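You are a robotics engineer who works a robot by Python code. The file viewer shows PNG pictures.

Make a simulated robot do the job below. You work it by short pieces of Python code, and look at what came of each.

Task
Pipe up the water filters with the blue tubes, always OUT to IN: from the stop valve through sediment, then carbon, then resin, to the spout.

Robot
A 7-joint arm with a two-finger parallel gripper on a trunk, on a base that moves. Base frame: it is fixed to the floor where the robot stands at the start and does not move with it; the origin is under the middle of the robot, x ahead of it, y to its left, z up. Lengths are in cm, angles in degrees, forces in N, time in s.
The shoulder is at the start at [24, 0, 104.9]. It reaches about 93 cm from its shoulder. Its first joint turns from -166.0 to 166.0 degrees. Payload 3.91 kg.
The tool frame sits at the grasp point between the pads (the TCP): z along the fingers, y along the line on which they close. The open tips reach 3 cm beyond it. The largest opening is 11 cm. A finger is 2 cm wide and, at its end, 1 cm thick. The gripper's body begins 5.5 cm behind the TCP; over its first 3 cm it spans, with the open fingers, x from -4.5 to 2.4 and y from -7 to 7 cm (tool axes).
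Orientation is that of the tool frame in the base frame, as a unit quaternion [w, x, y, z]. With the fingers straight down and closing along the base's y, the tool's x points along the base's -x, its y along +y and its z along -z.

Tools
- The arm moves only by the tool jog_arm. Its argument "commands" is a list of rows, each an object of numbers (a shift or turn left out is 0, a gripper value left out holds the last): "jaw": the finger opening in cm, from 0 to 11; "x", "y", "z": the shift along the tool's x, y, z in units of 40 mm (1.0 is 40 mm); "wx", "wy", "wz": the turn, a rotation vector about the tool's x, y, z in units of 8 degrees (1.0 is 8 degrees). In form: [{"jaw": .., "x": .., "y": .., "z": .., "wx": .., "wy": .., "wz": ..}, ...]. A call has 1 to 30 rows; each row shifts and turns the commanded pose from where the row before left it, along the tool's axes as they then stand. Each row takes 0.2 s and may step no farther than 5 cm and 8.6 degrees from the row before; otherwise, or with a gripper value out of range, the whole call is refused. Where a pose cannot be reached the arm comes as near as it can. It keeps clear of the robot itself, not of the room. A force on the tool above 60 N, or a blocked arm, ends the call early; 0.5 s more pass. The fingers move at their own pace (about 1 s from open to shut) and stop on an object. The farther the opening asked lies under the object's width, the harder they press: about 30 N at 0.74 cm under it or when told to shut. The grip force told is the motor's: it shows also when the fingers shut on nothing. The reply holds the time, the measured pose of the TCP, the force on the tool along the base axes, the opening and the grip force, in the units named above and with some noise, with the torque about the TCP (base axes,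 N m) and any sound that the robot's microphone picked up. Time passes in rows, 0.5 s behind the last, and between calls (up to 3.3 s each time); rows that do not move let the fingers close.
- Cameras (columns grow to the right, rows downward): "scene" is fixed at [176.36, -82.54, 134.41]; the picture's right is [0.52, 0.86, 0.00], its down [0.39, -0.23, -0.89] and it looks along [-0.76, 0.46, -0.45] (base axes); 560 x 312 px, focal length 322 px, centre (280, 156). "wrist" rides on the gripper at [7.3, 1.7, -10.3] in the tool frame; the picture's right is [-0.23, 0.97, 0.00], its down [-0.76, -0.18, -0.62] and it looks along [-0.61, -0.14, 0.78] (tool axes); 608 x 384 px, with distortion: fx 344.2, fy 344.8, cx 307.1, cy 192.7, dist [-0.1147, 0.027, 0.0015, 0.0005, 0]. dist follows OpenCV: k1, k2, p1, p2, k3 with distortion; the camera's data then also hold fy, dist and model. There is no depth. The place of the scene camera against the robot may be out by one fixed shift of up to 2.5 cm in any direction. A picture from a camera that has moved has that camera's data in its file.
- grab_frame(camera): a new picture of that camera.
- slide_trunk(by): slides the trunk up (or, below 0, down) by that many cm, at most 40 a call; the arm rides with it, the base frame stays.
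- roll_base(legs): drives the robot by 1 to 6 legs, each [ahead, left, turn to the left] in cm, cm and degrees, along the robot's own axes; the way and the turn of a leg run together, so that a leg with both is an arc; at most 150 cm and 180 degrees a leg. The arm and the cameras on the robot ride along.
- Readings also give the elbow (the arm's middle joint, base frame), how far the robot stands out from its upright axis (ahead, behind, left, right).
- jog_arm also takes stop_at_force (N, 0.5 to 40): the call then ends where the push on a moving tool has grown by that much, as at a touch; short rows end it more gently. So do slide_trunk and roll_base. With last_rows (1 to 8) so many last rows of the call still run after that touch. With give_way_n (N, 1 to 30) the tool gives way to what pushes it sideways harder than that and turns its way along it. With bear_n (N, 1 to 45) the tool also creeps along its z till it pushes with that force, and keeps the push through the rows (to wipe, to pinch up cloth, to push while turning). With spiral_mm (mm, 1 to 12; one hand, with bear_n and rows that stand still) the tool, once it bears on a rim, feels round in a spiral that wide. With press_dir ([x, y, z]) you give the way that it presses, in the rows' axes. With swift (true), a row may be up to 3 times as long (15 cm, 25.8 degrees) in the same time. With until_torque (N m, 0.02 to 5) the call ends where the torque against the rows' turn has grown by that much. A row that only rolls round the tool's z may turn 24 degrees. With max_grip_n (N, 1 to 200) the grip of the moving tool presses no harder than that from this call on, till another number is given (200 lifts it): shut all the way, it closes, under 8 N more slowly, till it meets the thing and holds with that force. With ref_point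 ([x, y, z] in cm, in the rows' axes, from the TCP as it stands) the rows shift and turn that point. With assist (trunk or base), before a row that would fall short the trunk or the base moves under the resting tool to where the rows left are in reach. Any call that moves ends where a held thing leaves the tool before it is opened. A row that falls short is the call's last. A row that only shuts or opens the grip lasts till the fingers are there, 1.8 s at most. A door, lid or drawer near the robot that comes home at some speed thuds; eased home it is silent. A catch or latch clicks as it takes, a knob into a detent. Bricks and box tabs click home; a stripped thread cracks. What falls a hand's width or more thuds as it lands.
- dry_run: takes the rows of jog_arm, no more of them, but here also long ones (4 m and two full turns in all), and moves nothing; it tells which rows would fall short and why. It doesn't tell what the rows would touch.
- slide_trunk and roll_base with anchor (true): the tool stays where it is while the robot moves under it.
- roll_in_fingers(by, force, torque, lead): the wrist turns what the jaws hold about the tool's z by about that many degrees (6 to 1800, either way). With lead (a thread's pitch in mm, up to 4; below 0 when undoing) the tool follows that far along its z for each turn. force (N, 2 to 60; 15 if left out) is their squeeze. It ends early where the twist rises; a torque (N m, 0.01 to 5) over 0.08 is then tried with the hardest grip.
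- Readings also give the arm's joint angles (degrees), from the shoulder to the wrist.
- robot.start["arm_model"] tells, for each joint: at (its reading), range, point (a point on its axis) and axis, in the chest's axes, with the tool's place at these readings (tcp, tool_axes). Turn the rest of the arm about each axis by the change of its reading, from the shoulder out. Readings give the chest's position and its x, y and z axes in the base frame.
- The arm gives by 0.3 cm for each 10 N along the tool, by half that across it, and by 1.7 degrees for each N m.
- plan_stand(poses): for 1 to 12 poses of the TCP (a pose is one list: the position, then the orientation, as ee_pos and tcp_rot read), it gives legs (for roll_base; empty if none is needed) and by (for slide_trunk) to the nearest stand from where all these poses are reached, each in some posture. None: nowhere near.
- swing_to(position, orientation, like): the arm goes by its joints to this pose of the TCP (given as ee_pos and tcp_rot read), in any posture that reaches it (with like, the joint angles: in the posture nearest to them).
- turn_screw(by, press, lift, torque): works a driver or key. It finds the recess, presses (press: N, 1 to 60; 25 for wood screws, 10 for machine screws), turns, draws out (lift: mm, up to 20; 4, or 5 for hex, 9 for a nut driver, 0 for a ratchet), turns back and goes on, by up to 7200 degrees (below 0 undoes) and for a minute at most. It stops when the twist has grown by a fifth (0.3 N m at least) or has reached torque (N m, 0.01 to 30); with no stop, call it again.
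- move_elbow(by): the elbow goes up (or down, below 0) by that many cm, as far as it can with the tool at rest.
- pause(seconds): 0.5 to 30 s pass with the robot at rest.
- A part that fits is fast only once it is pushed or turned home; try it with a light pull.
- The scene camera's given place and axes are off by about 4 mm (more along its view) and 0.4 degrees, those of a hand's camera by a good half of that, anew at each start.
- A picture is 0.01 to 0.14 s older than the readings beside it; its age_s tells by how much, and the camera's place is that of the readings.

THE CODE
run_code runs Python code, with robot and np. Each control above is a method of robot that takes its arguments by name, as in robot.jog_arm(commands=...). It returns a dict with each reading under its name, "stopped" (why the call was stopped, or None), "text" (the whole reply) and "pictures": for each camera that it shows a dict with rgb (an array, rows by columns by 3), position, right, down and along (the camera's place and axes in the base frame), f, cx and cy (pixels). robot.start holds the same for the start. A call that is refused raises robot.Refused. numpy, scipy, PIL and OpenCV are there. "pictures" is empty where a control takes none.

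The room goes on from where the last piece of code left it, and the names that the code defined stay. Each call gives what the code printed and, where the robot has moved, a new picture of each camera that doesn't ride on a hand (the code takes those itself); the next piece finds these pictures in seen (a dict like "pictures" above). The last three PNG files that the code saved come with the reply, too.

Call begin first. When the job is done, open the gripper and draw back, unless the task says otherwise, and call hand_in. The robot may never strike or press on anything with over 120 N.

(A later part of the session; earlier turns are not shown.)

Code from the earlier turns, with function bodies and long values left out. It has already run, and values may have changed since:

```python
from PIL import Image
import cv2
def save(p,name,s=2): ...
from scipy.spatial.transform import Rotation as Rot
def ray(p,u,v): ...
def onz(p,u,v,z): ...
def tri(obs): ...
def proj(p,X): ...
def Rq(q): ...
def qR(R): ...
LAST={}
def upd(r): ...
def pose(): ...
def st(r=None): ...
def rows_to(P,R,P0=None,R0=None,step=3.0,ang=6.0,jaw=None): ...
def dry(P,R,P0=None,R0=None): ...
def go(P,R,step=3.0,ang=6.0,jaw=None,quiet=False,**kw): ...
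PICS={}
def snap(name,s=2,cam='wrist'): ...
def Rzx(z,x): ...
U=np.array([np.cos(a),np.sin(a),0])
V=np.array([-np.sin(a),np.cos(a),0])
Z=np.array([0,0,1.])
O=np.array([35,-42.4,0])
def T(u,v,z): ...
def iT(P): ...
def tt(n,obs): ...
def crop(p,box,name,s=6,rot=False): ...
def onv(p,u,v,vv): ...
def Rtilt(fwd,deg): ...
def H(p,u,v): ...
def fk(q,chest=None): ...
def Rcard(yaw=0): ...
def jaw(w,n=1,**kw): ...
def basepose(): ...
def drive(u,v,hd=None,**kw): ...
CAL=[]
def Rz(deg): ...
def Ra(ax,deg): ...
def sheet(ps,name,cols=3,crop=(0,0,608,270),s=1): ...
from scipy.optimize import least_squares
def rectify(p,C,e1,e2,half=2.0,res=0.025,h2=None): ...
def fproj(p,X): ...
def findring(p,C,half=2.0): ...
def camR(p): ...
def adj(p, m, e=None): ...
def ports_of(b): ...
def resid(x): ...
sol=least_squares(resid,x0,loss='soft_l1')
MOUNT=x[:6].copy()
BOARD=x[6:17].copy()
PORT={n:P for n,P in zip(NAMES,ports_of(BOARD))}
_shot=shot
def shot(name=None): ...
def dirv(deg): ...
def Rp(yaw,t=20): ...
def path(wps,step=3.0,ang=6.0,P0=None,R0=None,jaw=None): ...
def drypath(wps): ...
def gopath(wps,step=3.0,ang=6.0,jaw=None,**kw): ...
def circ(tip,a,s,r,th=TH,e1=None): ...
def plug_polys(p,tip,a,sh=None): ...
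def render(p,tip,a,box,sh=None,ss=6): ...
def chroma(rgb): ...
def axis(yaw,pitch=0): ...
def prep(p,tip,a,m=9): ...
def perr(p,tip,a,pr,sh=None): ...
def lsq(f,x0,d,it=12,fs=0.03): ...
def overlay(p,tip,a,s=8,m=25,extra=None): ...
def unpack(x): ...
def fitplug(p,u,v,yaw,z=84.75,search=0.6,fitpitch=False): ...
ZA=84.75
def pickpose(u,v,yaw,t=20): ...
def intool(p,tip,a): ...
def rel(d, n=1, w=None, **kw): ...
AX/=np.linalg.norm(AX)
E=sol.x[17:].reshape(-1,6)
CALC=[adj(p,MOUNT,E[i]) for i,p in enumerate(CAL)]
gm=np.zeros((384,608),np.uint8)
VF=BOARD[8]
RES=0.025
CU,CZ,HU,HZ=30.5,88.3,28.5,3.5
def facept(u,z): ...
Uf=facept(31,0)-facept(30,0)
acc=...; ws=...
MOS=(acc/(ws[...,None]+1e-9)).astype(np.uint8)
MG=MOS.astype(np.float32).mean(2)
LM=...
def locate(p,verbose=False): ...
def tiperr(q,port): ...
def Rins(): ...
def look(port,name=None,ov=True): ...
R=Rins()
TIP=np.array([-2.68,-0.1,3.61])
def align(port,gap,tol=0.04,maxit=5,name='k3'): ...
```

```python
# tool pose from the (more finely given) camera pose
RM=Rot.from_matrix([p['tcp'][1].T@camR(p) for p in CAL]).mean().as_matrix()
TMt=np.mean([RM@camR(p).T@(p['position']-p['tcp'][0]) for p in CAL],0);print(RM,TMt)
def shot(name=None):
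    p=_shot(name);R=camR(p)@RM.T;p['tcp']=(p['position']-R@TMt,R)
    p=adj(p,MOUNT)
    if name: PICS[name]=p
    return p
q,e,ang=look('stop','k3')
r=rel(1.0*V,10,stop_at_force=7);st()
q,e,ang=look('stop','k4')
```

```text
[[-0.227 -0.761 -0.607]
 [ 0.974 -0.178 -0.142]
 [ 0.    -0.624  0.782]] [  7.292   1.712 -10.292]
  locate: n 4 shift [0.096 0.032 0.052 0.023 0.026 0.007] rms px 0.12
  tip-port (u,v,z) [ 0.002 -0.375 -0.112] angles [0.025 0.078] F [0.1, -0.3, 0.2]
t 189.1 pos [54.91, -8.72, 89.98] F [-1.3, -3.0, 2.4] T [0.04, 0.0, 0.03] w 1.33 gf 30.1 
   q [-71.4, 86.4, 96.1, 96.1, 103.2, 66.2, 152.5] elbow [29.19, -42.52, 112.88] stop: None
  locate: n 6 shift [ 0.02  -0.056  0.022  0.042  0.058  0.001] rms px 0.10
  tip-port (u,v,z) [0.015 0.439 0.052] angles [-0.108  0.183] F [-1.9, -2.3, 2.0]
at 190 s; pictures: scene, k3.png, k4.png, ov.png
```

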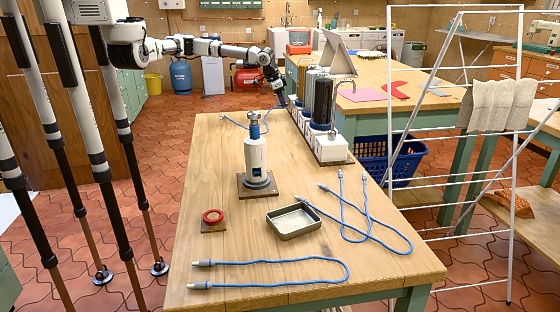

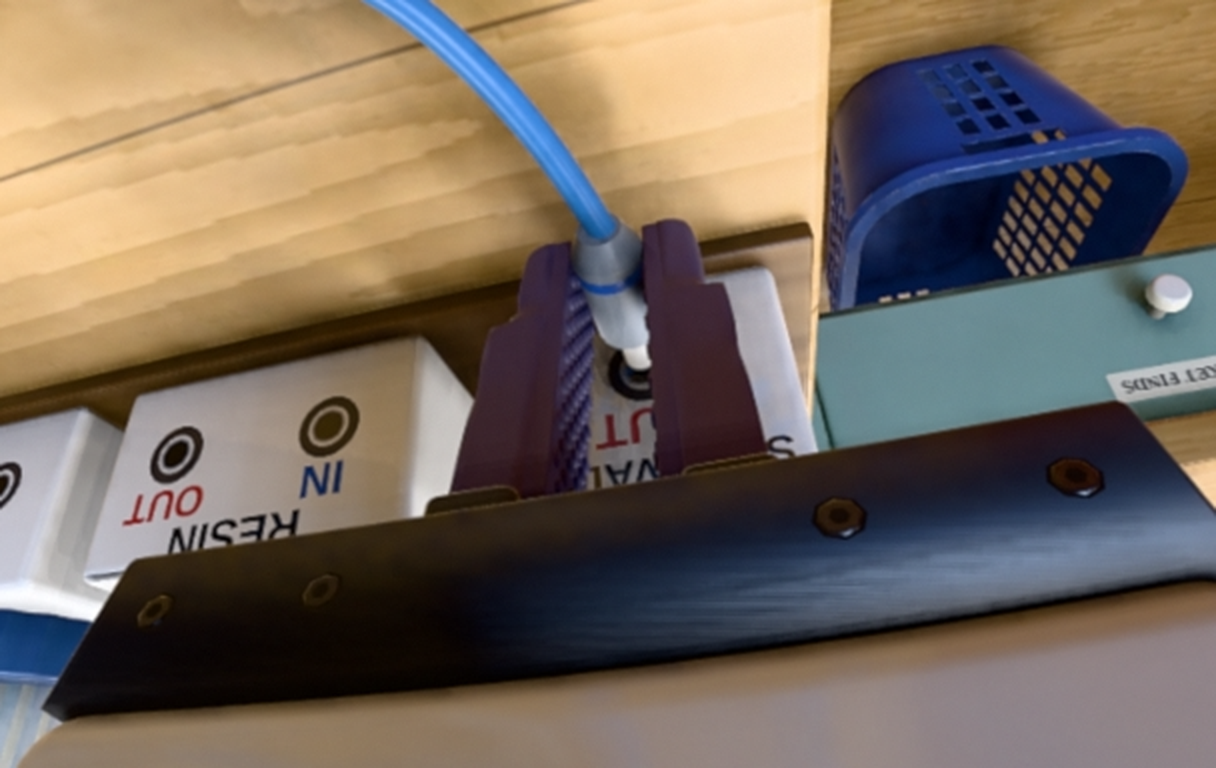

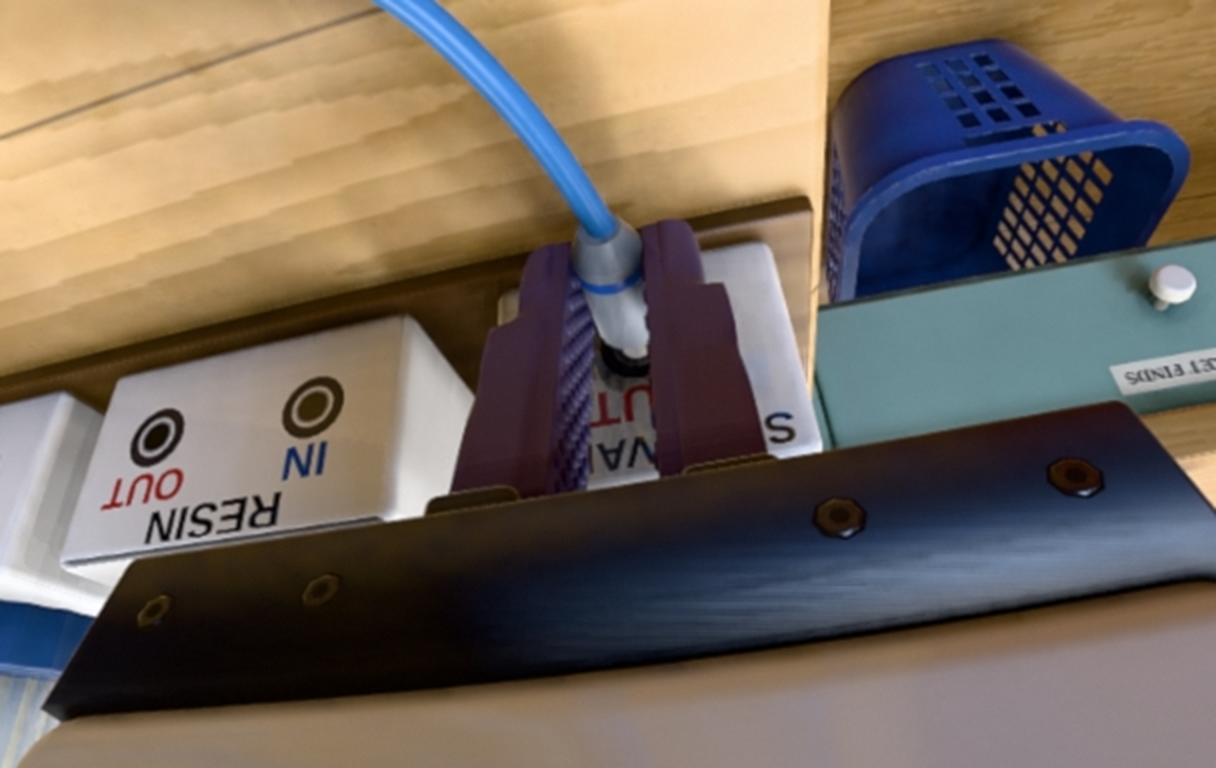

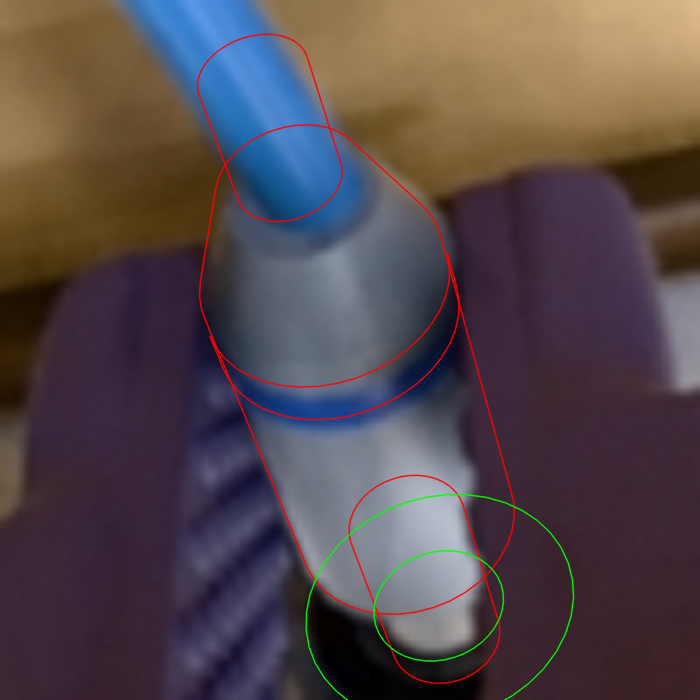

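```python
TIP=TIP+0.065*RM[:,1]+0.05*RM[:,0];print(TIP)
def FT(): 
    F=np.array(LAST['ft_force']);return np.array([F@U,F@V,F@Z])
def snd(r): return [l for l in r['text'].split('\n') if 'sound' in l.lower() or 'click' in l.lower() or 'heard' in l.lower()]
for i in range(9):
    r=rel(0.2*V,2,extra=[{},{}])
    F=FT();s=snd(r)
    q=locate(shot());e,ang=tiperr(q,'stop');print(i,F,'->',FT(),e,s,r['stopped'])
    if -FT()[1]>22 or r['stopped']: break
print(r['text'])
q,e,ang=look('stop','k5')
```

```text
[-2.741 -0.063  3.569]
0 [-0.335 -3.562  2.5  ] -> [-0.696 -2.63   2.3  ] [-0.024  0.673  0.114] [] None
1 [-0.222 -5.235  2.3  ] -> [-0.884 -4.633  1.7  ] [-0.018  0.736  0.11 ] [] None
2 [ 0.956 -7.995  2.3  ] -> [-0.452 -7.683  2.4  ] [-0.03   0.804  0.122] [] None
3 [  0.435 -11.63    2.9  ] -> [  0.327 -11.35    2.4  ] [-0.024  0.944  0.112] [] None
4 [ 0.349 -9.196  1.8  ] -> [-0.205 -8.875  2.7  ] [-0.029  1.192  0.12 ] [] None
5 [-0.475 -9.837  1.6  ] -> [-0.562 -9.335  1.4  ] [-0.016  1.374  0.104] ['heard: snap'] None
6 [  1.132 -14.255   2.3  ] -> [  0.5   -14.286   2.4  ] [-0.021  1.371  0.103] [] None
7 [  1.241 -19.791   3.3  ] -> [ -0.11  -19.349   2.2  ] [-0.028  1.363  0.108] [] None
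8 [  0.895 -24.43    2.8  ] -> [ -0.224 -24.864   3.   ] [-0.042  1.337  0.112] [] None
clock: 201.9
ee_pos: [55.34, -7.77, 90.04]
tcp_rot: [0.136, -0.558, 0.814, 0.091]
ft_force: [-8.0, -23.1, 2.8]
mean force: [-9.02, -23.39, 2.74]
wrist_torque: [-0.34, 0.13, 0.0]
grip_width: 1.33
grip_force: 30.3
joint angles: [-69.2, 86.5, 95.9, 92.8, 101.7, 67.2, 154.0]
elbow: [30.06, -41.44, 112.92]
joints allow a turn about the tool's z of: [20.0, -360.0]
trunk travel left (down, up): [-67.2, 1.1]
robot x, y, heading: [45.57, -90.85, 68.8]
stands out: [83.0, 34.0, 38.6, 34.0]
chest position: [50.65, -77.63, 115.67]
chest axes: [[0.3615, 0.9324, 0.0019], [-0.9324, 0.3615, 0.0001], [-0.0006, -0.0018, 1.0]]
  locate: n 6 shift [ 0.139 -0.012 -0.037  0.064  0.054 -0.009] rms px 0.09
  tip-port (u,v,z) [-0.042  1.338  0.111] angles [-0.193 -1.144] F [-8.8, -24.6, 3.0]
at 203 s; pictures: scene, k5.png, ov.png
```

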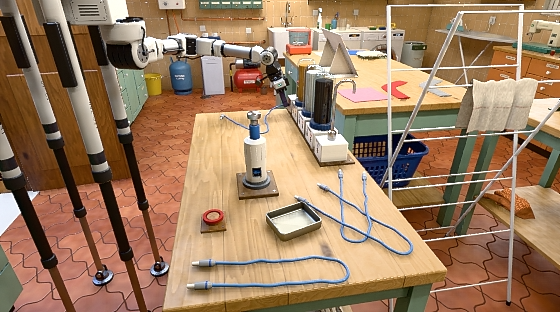

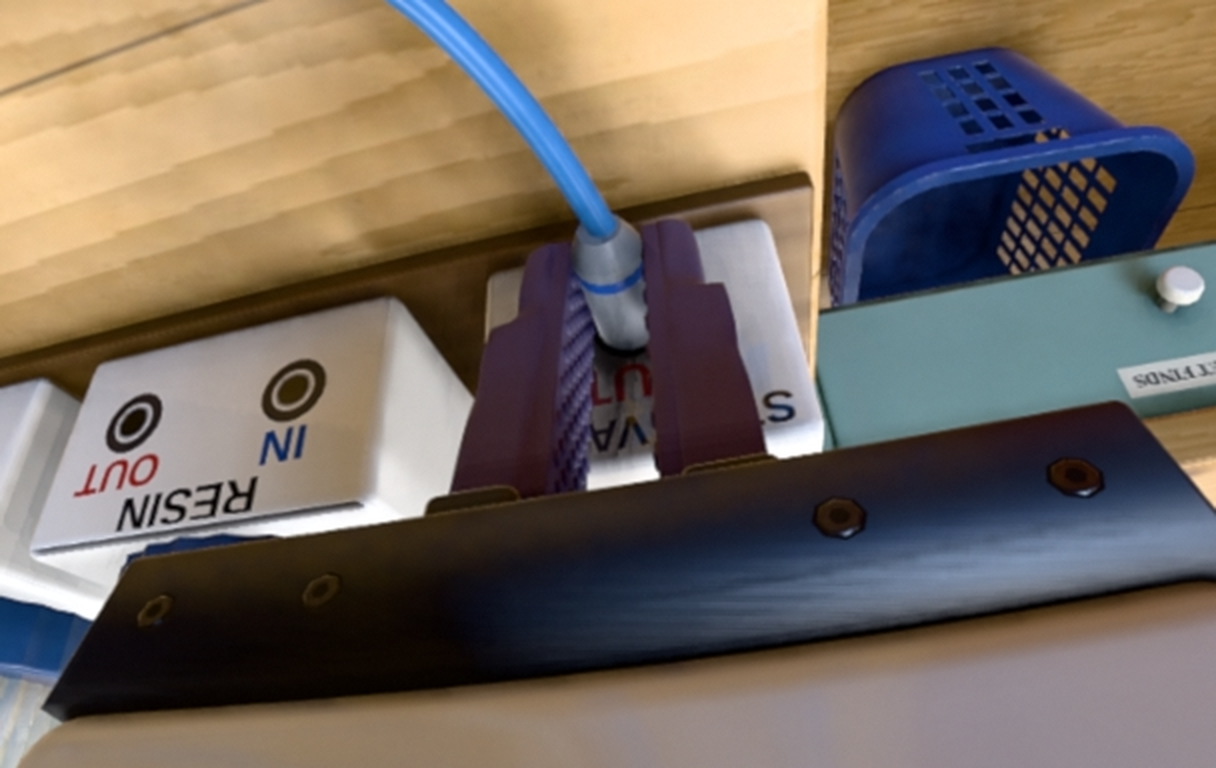

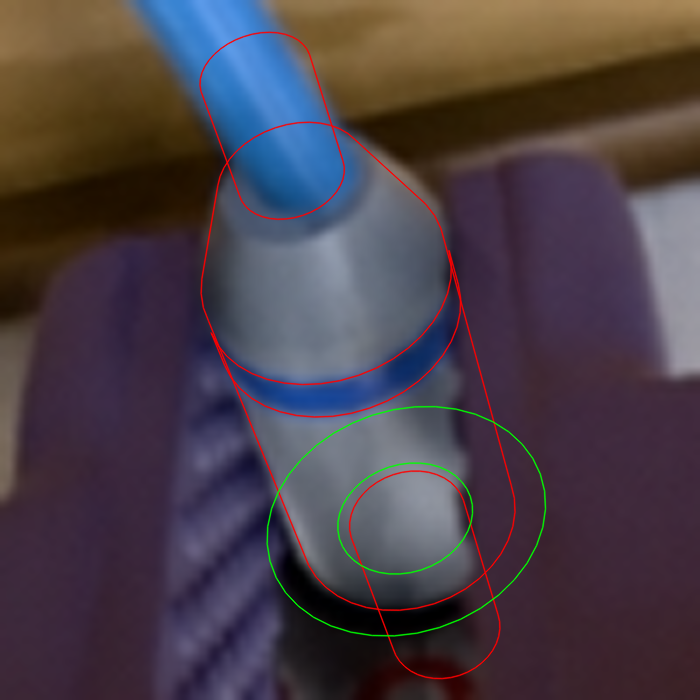

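```python
def FM():
    r=upd(robot.pause(seconds=0.5));return FT()
rel(-0.85*V,4,extra=[{},{}]);print(FM())
rel(-0.3*V,3,extra=[{},{}]);print(FM());q,e,ang=look('stop',ov=False)
```

```text
[-1.069 -2.774  1.3  ]
[-1.31   6.142  0.9  ]
  locate: n 6 shift [ 0.077 -0.011 -0.118  0.044  0.052  0.014] rms px 0.10
  tip-port (u,v,z) [-0.029  1.349  0.118] angles [-0.124  0.629] F [1.2, 6.1, 1.9]
at 207 s; pictures: scene
```

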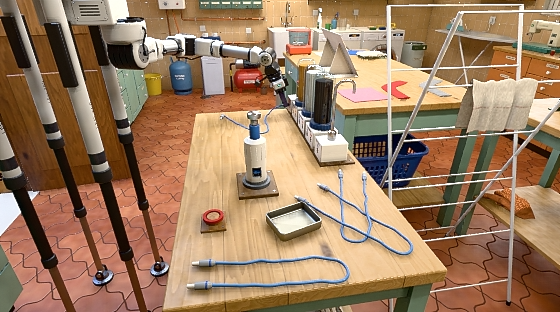

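```python
rel(0.25*V,2,extra=[{}]);print(FM())
jaw(3.2,2)
P,R=pose()
gopath([(P-1.0*V+3.5*Z,R),(T(12,30,100),R)],step=1.5);shot('k6')
gopath([(T(18,17,112),Rp(90,-5))],jaw=11);p=shot('k7')
```

```text
[-0.906  0.399  2.1  ]
t 209.2 pos [55.2, -7.94, 89.8] F [0.0, 0.1, -0.2] T [-0.01, 0.01, -0.01] w 3.14 gf 0.0 
   q [-70.1, 86.4, 96.1, 94.2, 102.8, 65.9, 153.2] elbow [29.22, -41.97, 113.13] stop: None
t 212.1 pos [57.23, -18.7, 99.99] F [0.3, 0.9, 0.4] T [0.04, 0.01, -0.01] w 3.14 gf 0.1 
   q [-80.2, 95.1, 87.4, 118.2, 96.9, 74.1, 140.0] elbow [25.58, -46.67, 118.9] stop: None
   table [12.155 30.135 99.99 ] err 0.21 cm 0.16 deg
t 214.5 pos [57.92, -32.94, 112.03] F [-0.2, -0.9, 0.2] T [-0.03, -0.01, -0.02] w 11.01 gf 0.2 
   q [-81.1, 108.2, 71.4, 122.9, 61.2, 98.3, 133.6] elbow [26.6, -48.42, 128.05] stop: None
   table [ 17.948  17.108 112.03 ] err 0.12 cm 0.23 deg
at 215 s; pictures: scene, k6.png, k7.png
```

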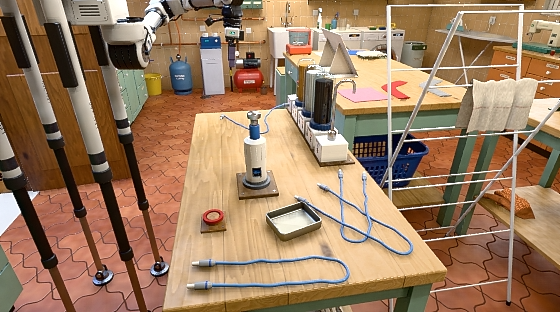

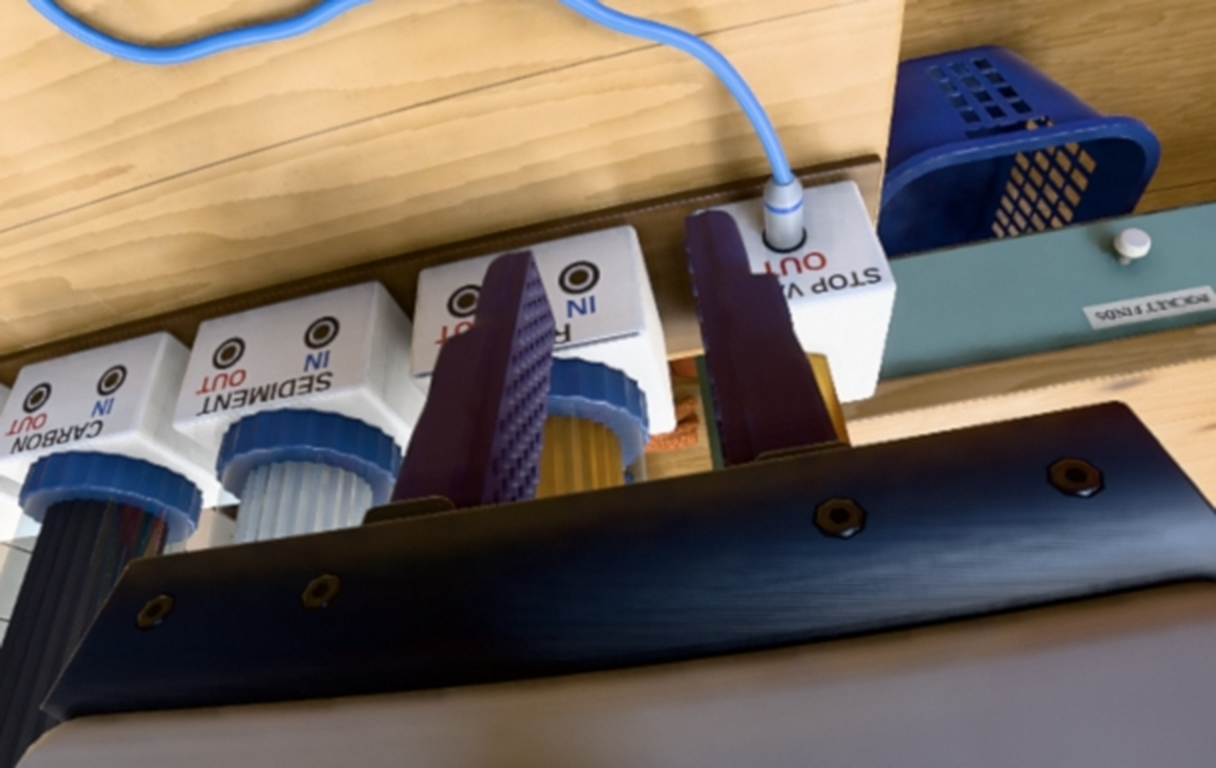

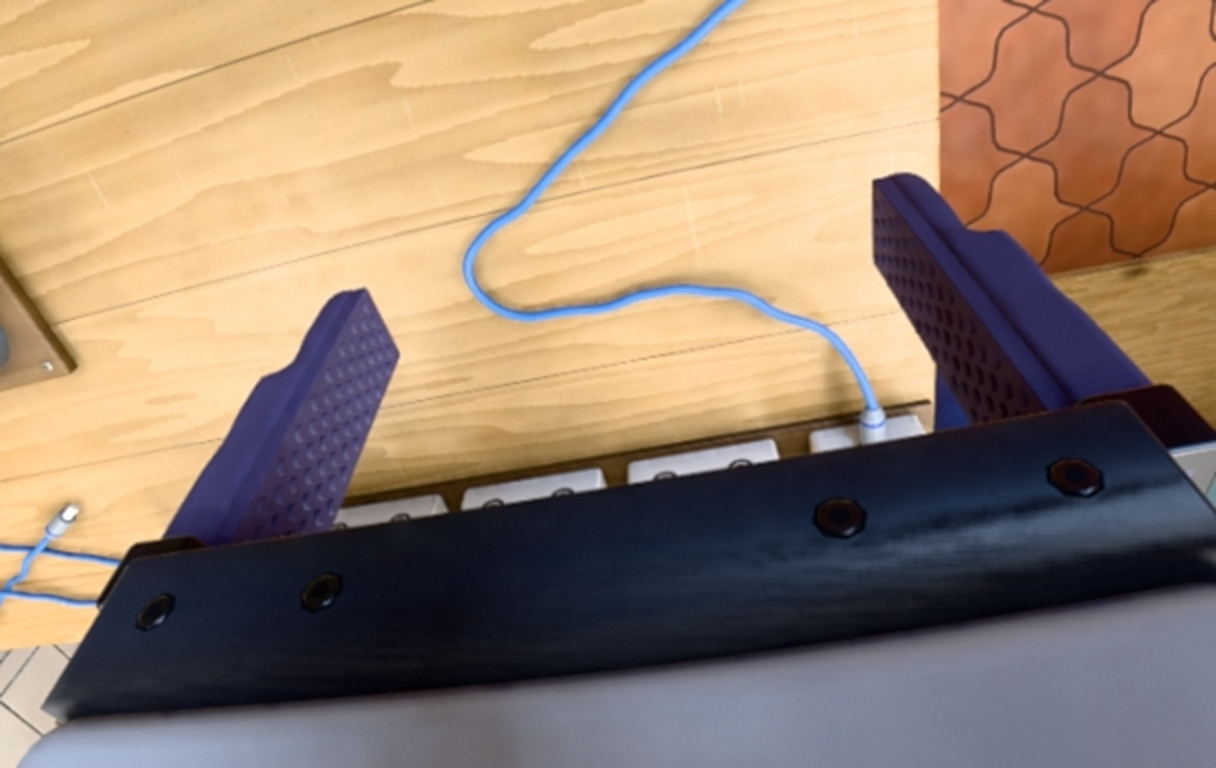

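```python
def topview(p,u0,u1,v0,v1,z=84.5,s=20,name='top'):
    im=rectify(p,T((u0+u1)/2,(v0+v1)/2,z),U,-V,(u1-u0)/2,1/s,(v1-v0)/2).copy()
    for u in range(int(np.ceil(u0/5))*5,int(u1)+1,5):
        x=int((u-u0)*s);cv2.line(im,(x,0),(x,im.shape[0]),(90,90,90),1);cv2.putText(im,str(u),(x+2,14),0,0.5,(200,0,0),1)
    for v in range(int(np.ceil(v0/5))*5,int(v1)+1,5):
        y=int((v1-v)*s);cv2.line(im,(0,y),(im.shape[1],y),(90,90,90),1);cv2.putText(im,str(v),(2,y-2),0,0.5,(200,0,0),1)
    if name: Image.fromarray(im).save(name+'.png')
    return im
gopath([(T(16,17,104),Rp(170,10)),(T(13,15,96),Rp(235))],jaw=5);p=shot('l1');topview(p,0,25,2,25,ZA,35);
```

```text
t 220.4 pos [52.47, -33.28, 96.03] F [0.3, -0.4, -0.5] T [0.02, 0.01, -0.02] w 4.97 gf 0.1 
   q [-76.4, 108.7, 100.7, 125.9, 76.6, 90.3, -10.4] elbow [28.19, -45.92, 126.9] stop: None
   table [12.99 14.82 96.03] err 0.18 cm 0.18 deg
at 221 s; pictures: scene, l1.png, top.png
```

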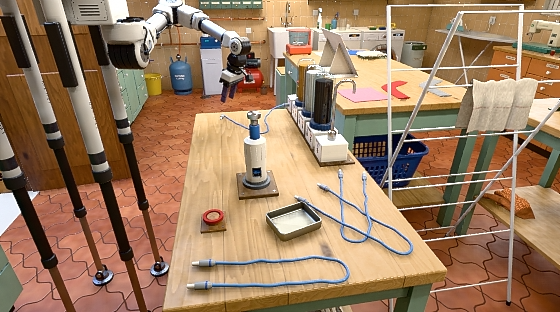

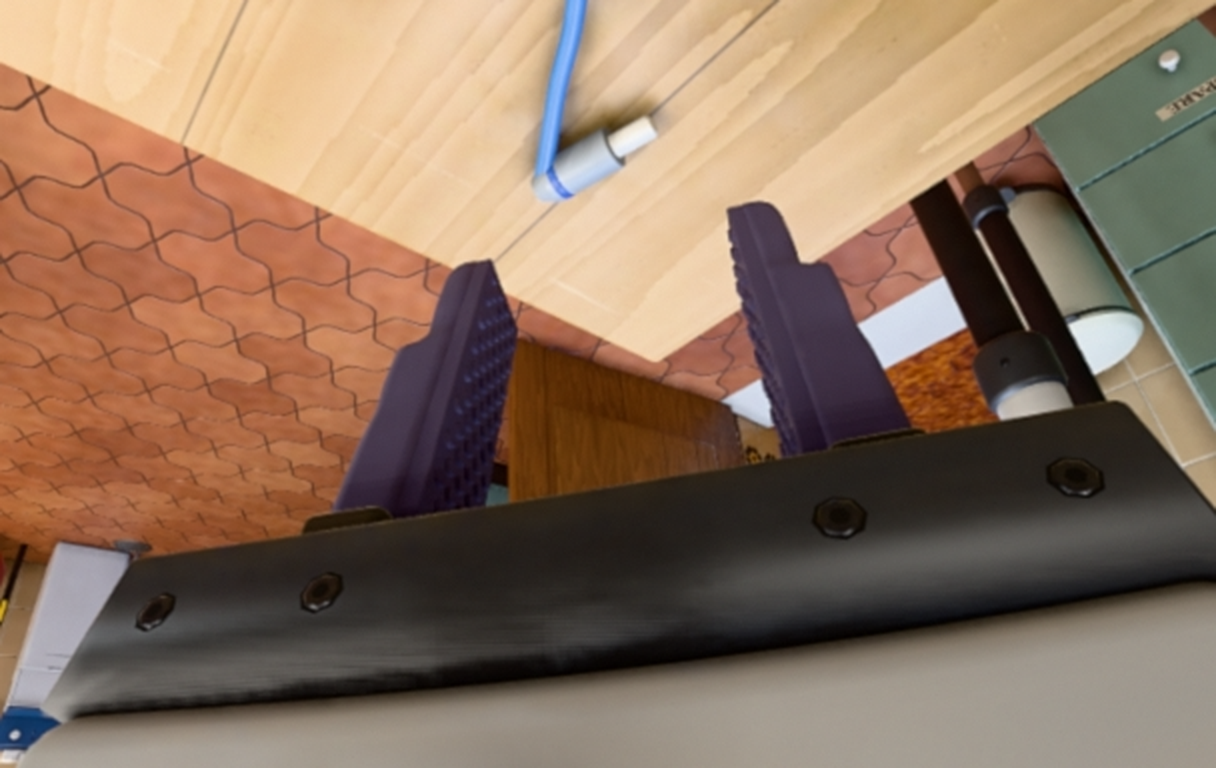

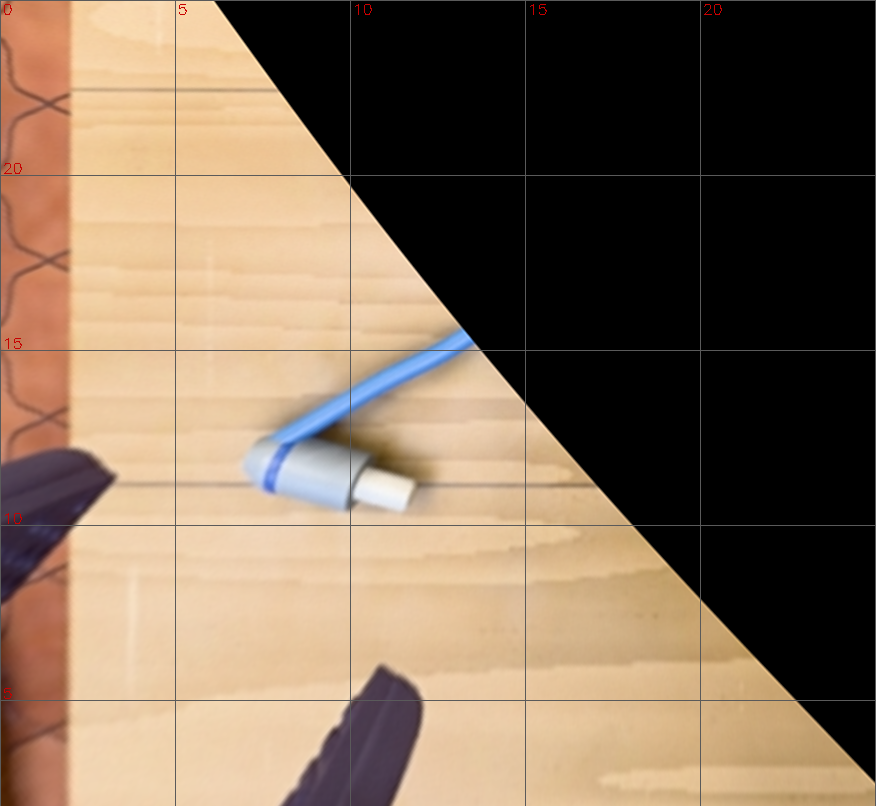

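```python
gopath([(T(17,17.5,93),Rp(212,0))],jaw=3);p=shot('l2');topview(p,3,25,7,24,84.3,40);
```

```text
t 222.5 pos [57.11, -32.42, 93.08] F [0.1, -0.4, 0.4] T [-0.01, -0.02, 0.03] w 3.0 gf 0.0 
   q [-81.4, 100.3, 98.7, 131.6, 88.0, 76.5, 9.0] elbow [25.12, -47.23, 121.31] stop: None
   table [17.005 17.3   93.08 ] err 0.22 cm 0.27 deg
at 223 s; pictures: scene, l2.png, top.png
```

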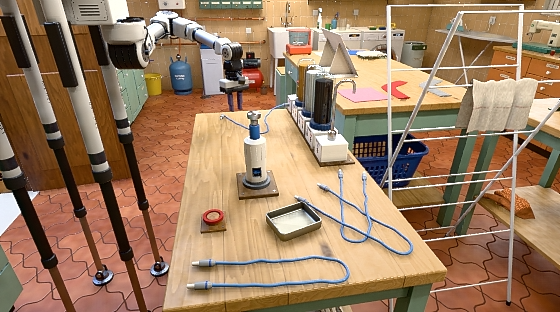

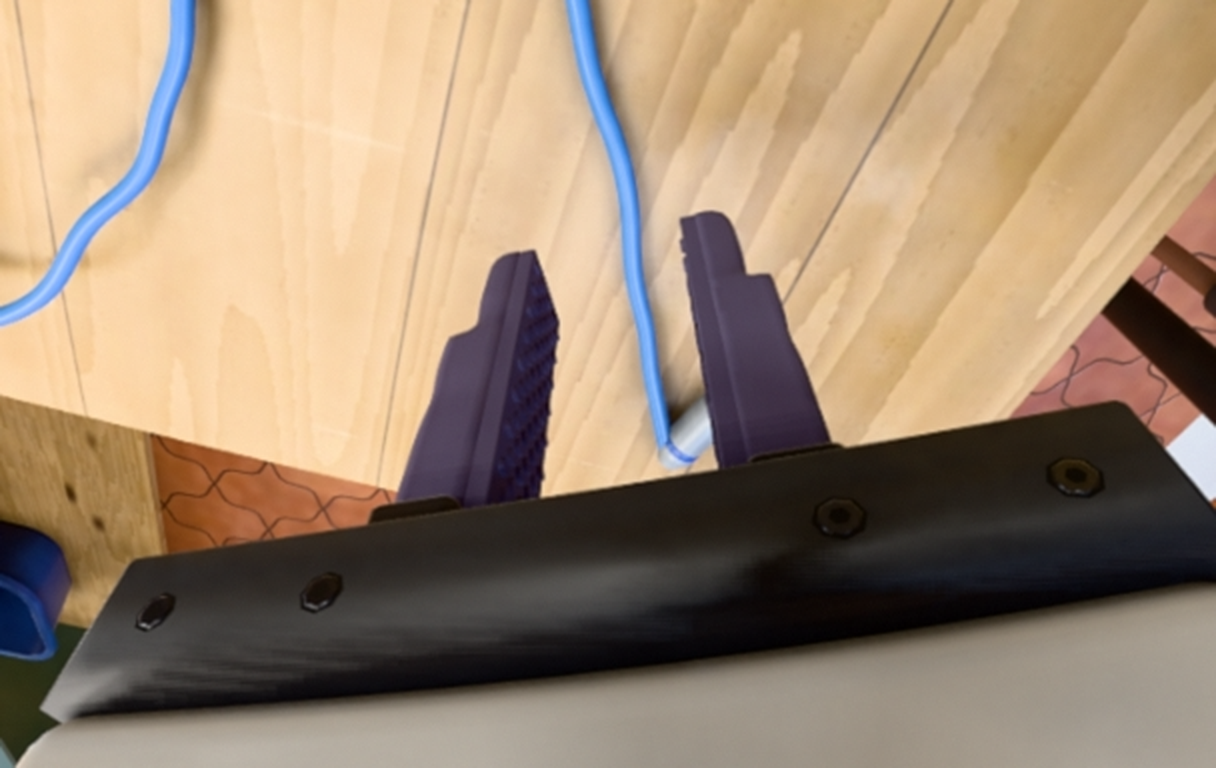

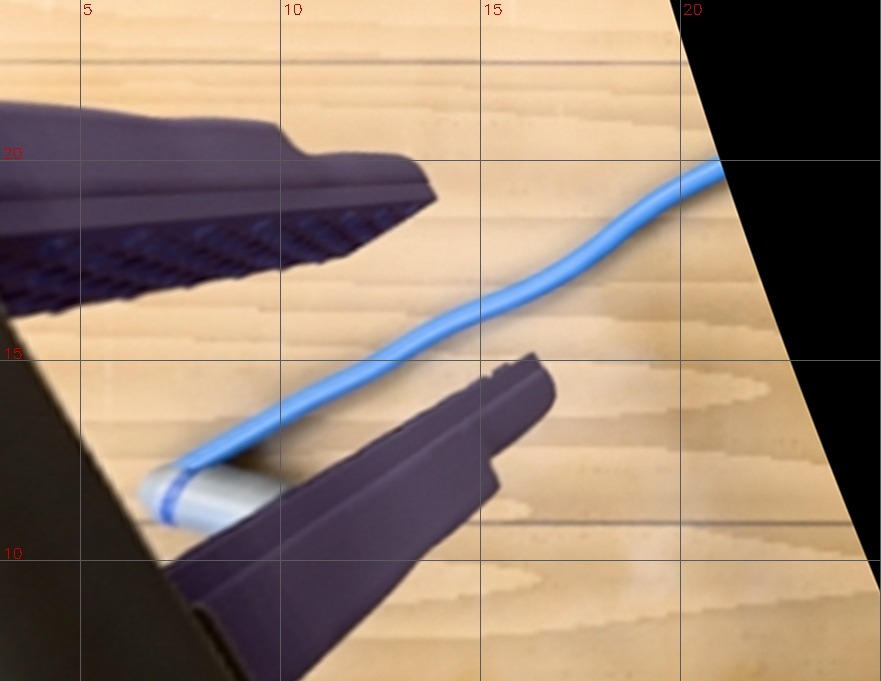

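```python
def down_touch(P,R,over=0.7,f=3):
    gopath([(P+over*Z,R)],step=1.0)
    r=rel(-(over+0.7)*Z,int((over+0.7)/0.1),stop_at_force=f)
    print('  touch' if r['stopped'] else '  NO touch',iT(pose()[0]),FT());return r
def pinch(u,v,yaw,t=0,w=2.6,f=12):
    R=Rp(yaw,t);P=T(u,v,84.3)-2.68*R[:,2]
    gopath([(P+3*Z,R)],jaw=w)
    down_touch(P,R)
    rel(0.05*Z);jaw(0,2,max_grip_n=f)
pinch(13.5,15.5,208)
P,R=pose();gopath([(P+10*Z,R)],step=1.5);p=shot('l3')
S=robot.grab_frame(camera='scene')['pictures']['scene'];crop(S,(180,50,340,170),'c2',7)
```

```text
t 223.9 pos [53.07, -32.91, 89.85] F [0.2, 0.8, -0.6] T [-0.01, 0.01, -0.02] w 2.62 gf 0.1 
   q [-87.0, 98.8, 103.5, 131.9, 92.4, 74.1, 17.6] elbow [23.24, -50.52, 120.5] stop: None
   table [13.415 15.382 89.85 ] err 0.19 cm 0.25 deg
t 224.8 pos [53.27, -32.69, 87.74] F [-0.3, 0.3, 0.3] T [-0.01, -0.01, 0.01] w 2.62 gf 0.0 
   q [-85.8, 97.2, 106.7, 131.0, 95.4, 72.8, 17.3] elbow [23.39, -49.73, 119.15] stop: None
   table [13.522 15.66  87.74 ] err 0.17 cm 0.31 deg
  touch [13.575 15.551 87.07 ] [ 0.238 -0.337 -0.4  ]
t 228.8 pos [53.26, -32.8, 87.1] F [0.1, -0.1, 0.5] T [0.01, -0.01, 0.0] w 0.53 gf 29.4 
   q [-85.7, 96.7, 107.6, 130.7, 96.3, 72.3, 17.3] elbow [23.43, -49.91, 119.06] stop: None
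t 230.7 pos [53.31, -32.94, 97.11] F [0.0, -0.9, 0.5] T [0.04, 0.01, 0.01] w 0.55 gf 12.6 
   q [-89.1, 104.3, 93.0, 132.4, 81.1, 78.3, 20.2] elbow [23.39, -51.82, 124.35] stop: None
   table [13.65  15.441 97.11 ] err 0.15 cm 0.11 deg
at 231 s; pictures: scene, l3.png, c2.png
```

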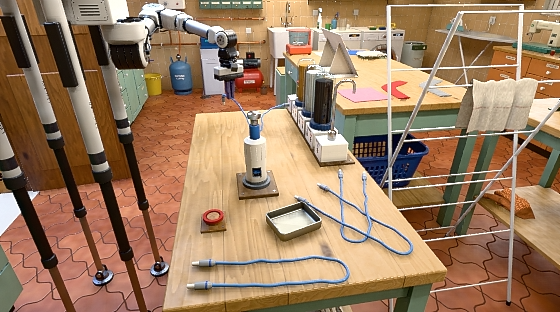

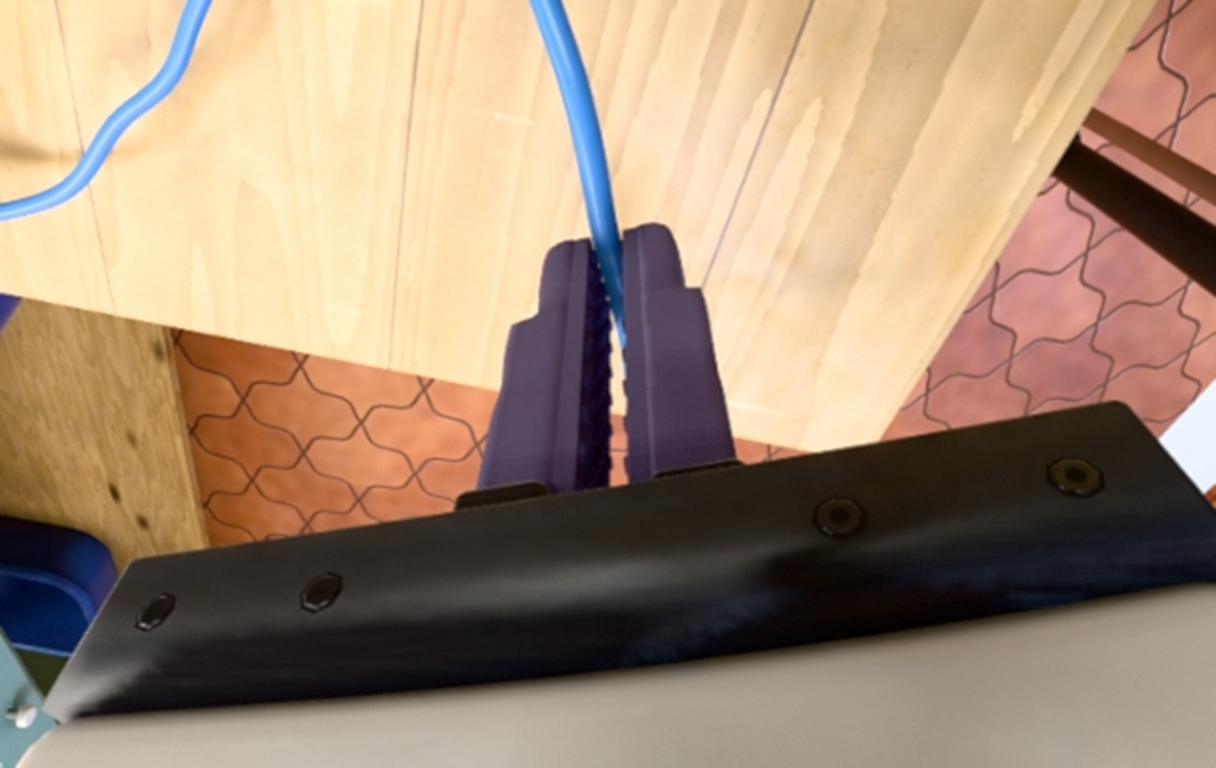

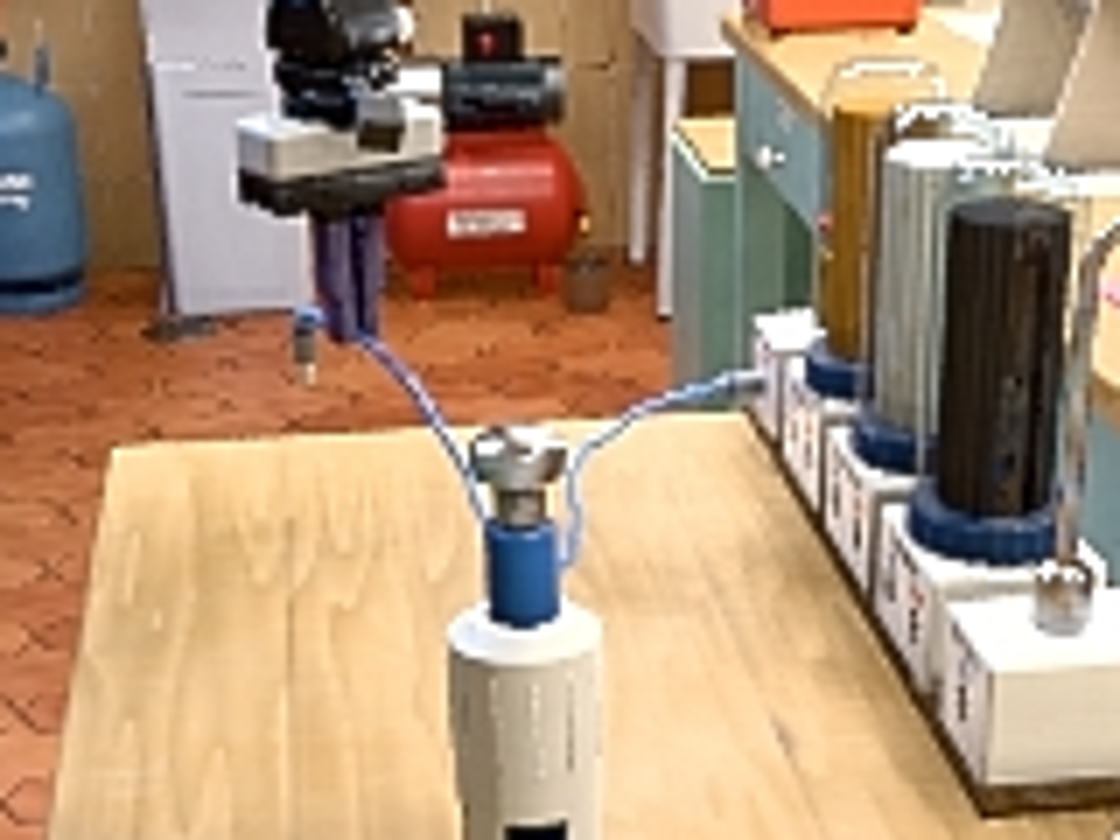

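```python
wp=[(T(17,9,97),Rp(270,0)),(T(27,8,97),Rp(330,0)),(T(33,13,95),Rp(385,0))]
if drypath(wp):
    gopath(wp,step=2,ang=5);p=shot('l4')
    S=robot.grab_frame(camera='scene')['pictures']['scene'];crop(S,(180,50,340,170),'c2',7)
```

```text
23 would fall short: row 11, 12, 13, 14, 15, 16 (row 11: joint 4 at its end (1 is at the shoulder); short by 1.4 cm and 8.0 degrees; another posture of the arm reaches the last pose; with assist the robot looks for a place from which the rows are in reach)
at 231 s; pictures: scene
```

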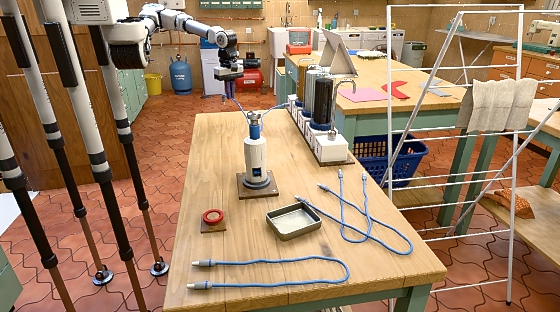

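```python
wp=[(T(17,12,97),Rp(270,0)),(T(27,12,96),Rp(330,0)),(T(34,15,95),Rp(385,0))]
if drypath(wp):
    gopath(wp,step=2,ang=5);p=shot('l4')
    S=robot.grab_frame(camera='scene')['pictures']['scene'];crop(S,(180,50,340,170),'c2',7)
```

```text
23 would fall short: row 22, 23 (row 22: joint 2, 7 at its end (1 is at the shoulder); short by 1.1 cm and 8.0 degrees; another posture of the arm reaches the last pose; with assist the robot looks for a place from which the rows are in reach)
at 231 s; pictures: scene
```

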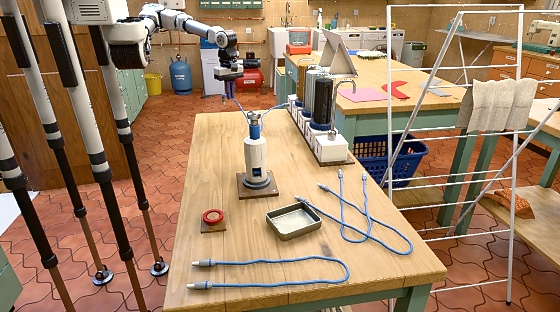

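```python
wp=[(T(17,12,97),Rp(270,0)),(T(25,12,96),Rp(325,0)),(T(30,15,95),Rp(360,0))]
if drypath(wp):
    gopath(wp,step=2,ang=5);p=shot('l4')
    S=robot.grab_frame(camera='scene')['pictures']['scene'];crop(S,(180,50,340,170),'c2',7)
```

```text
20 every row is in reach
t 238.6 pos [68.25, -39.05, 95.02] F [-0.1, 0.1, -0.3] T [0.02, -0.02, -0.01] w 0.56 gf 12.9 
   q [-63.0, 110.2, 98.4, 138.2, 82.3, 69.6, -162.6] elbow [34.17, -40.68, 127.83] stop: None
   table [29.788 15.147 95.02 ] err 0.26 cm 0.27 deg
at 239 s; pictures: scene, l4.png, c2.png
```

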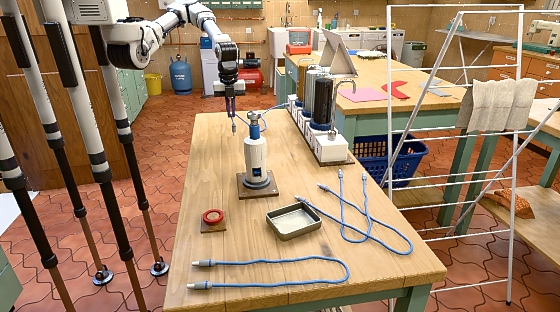

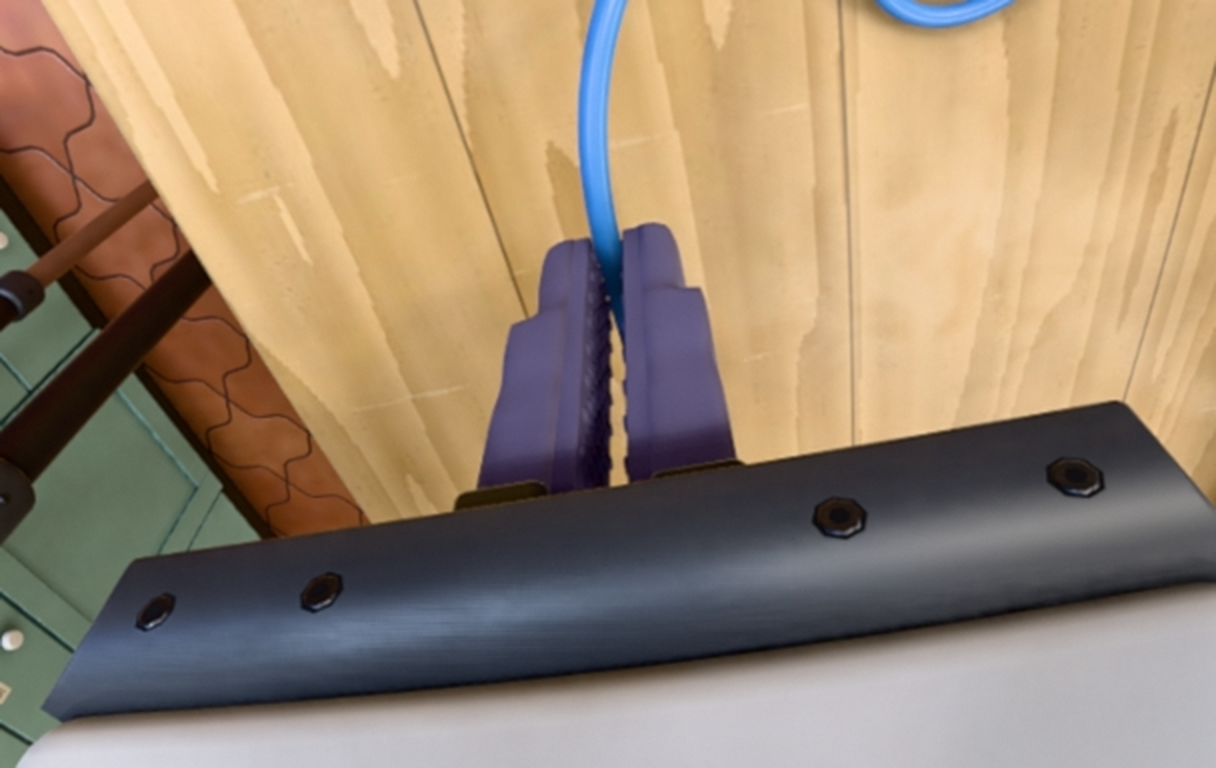

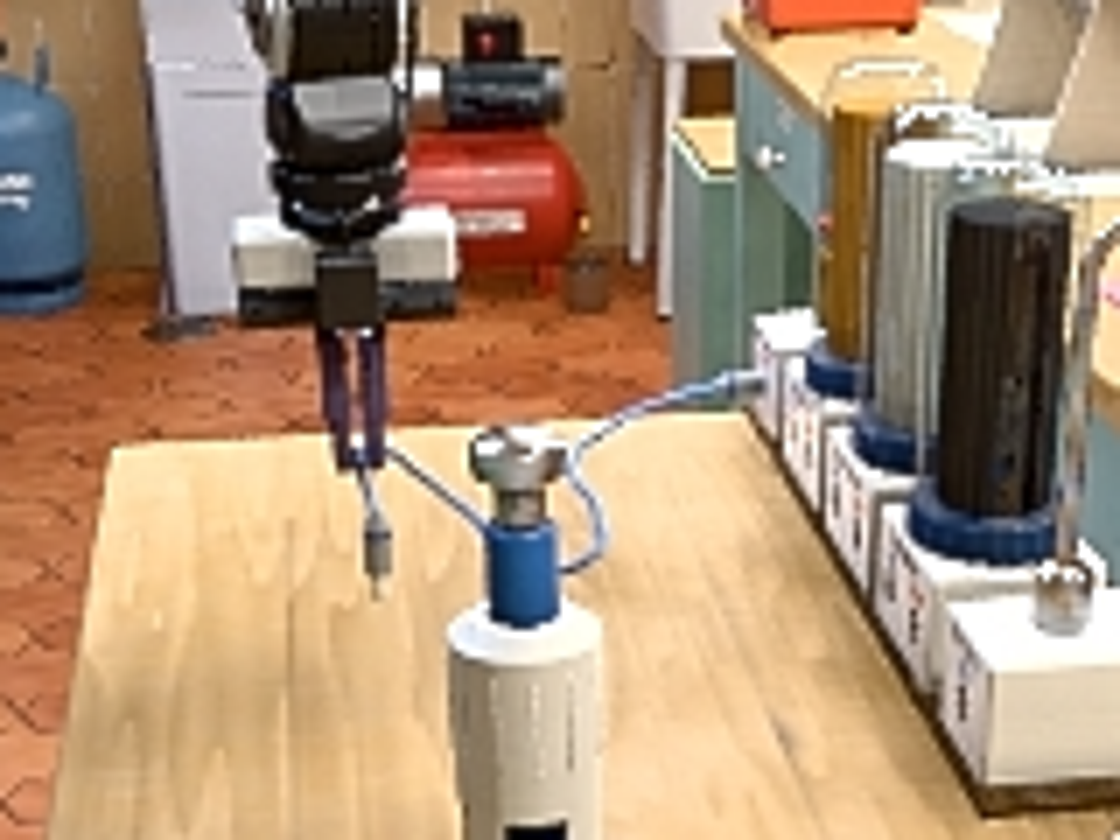

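```python
def onu(p,x,y,uu):
    o,d=ray(p,x,y); return iT(o+d*(uu-(o-O)@U)/(d@U))
print(onu(S,180+376/7-0.5,50+598/7-0.5,36.5),onu(S,180+376/7-0.5,50+505/7-0.5,36.5))
R=Rp(360,0)
gopath([(T(30,19,95),R),(T(30,19,92.3),R),(T(29.5,17,90.8),R),(T(29,14.5,88.5),R),(T(28.5,13,87.6),R)],step=0.7)
jaw(3,2,max_grip_n=200)
P,R=pose();gopath([(P+7*Z,R)],step=2);p=shot('l5');topview(p,22,50,5,28,84.5,30);
```

```text
[36.5   15.432 87.879] [36.5   15.768 93.023]
t 244.1 pos [66.32, -40.69, 87.58] F [0.1, -0.1, -0.4] T [-0.02, 0.03, -0.04] w 0.56 gf 12.9 
   q [-62.5, 105.1, 111.5, 140.5, 96.7, 64.4, -166.9] elbow [33.53, -39.6, 123.74] stop: None
   table [28.582 12.92  87.58 ] err 0.12 cm 0.48 deg
t 249.5 pos [66.31, -40.69, 87.58] F [0.2, 0.0, 1.5] T [0.01, 0.04, -0.02] w 3.03 gf 0.0 
   q [-62.5, 105.1, 111.5, 140.5, 96.7, 64.4, -166.9] elbow [33.53, -39.6, 123.74] stop: None
t 250.8 pos [66.4, -40.62, 94.6] F [0.0, -1.1, -0.2] T [-0.02, -0.05, 0.01] w 3.05 gf 0.0 
   q [-67.3, 108.8, 98.4, 142.1, 84.4, 69.7, -162.7] elbow [31.95, -41.79, 126.96] stop: None
   table [28.631 13.015 94.6  ] err 0.12 cm 0.00 deg
at 252 s; pictures: scene, l5.png, top.png
```

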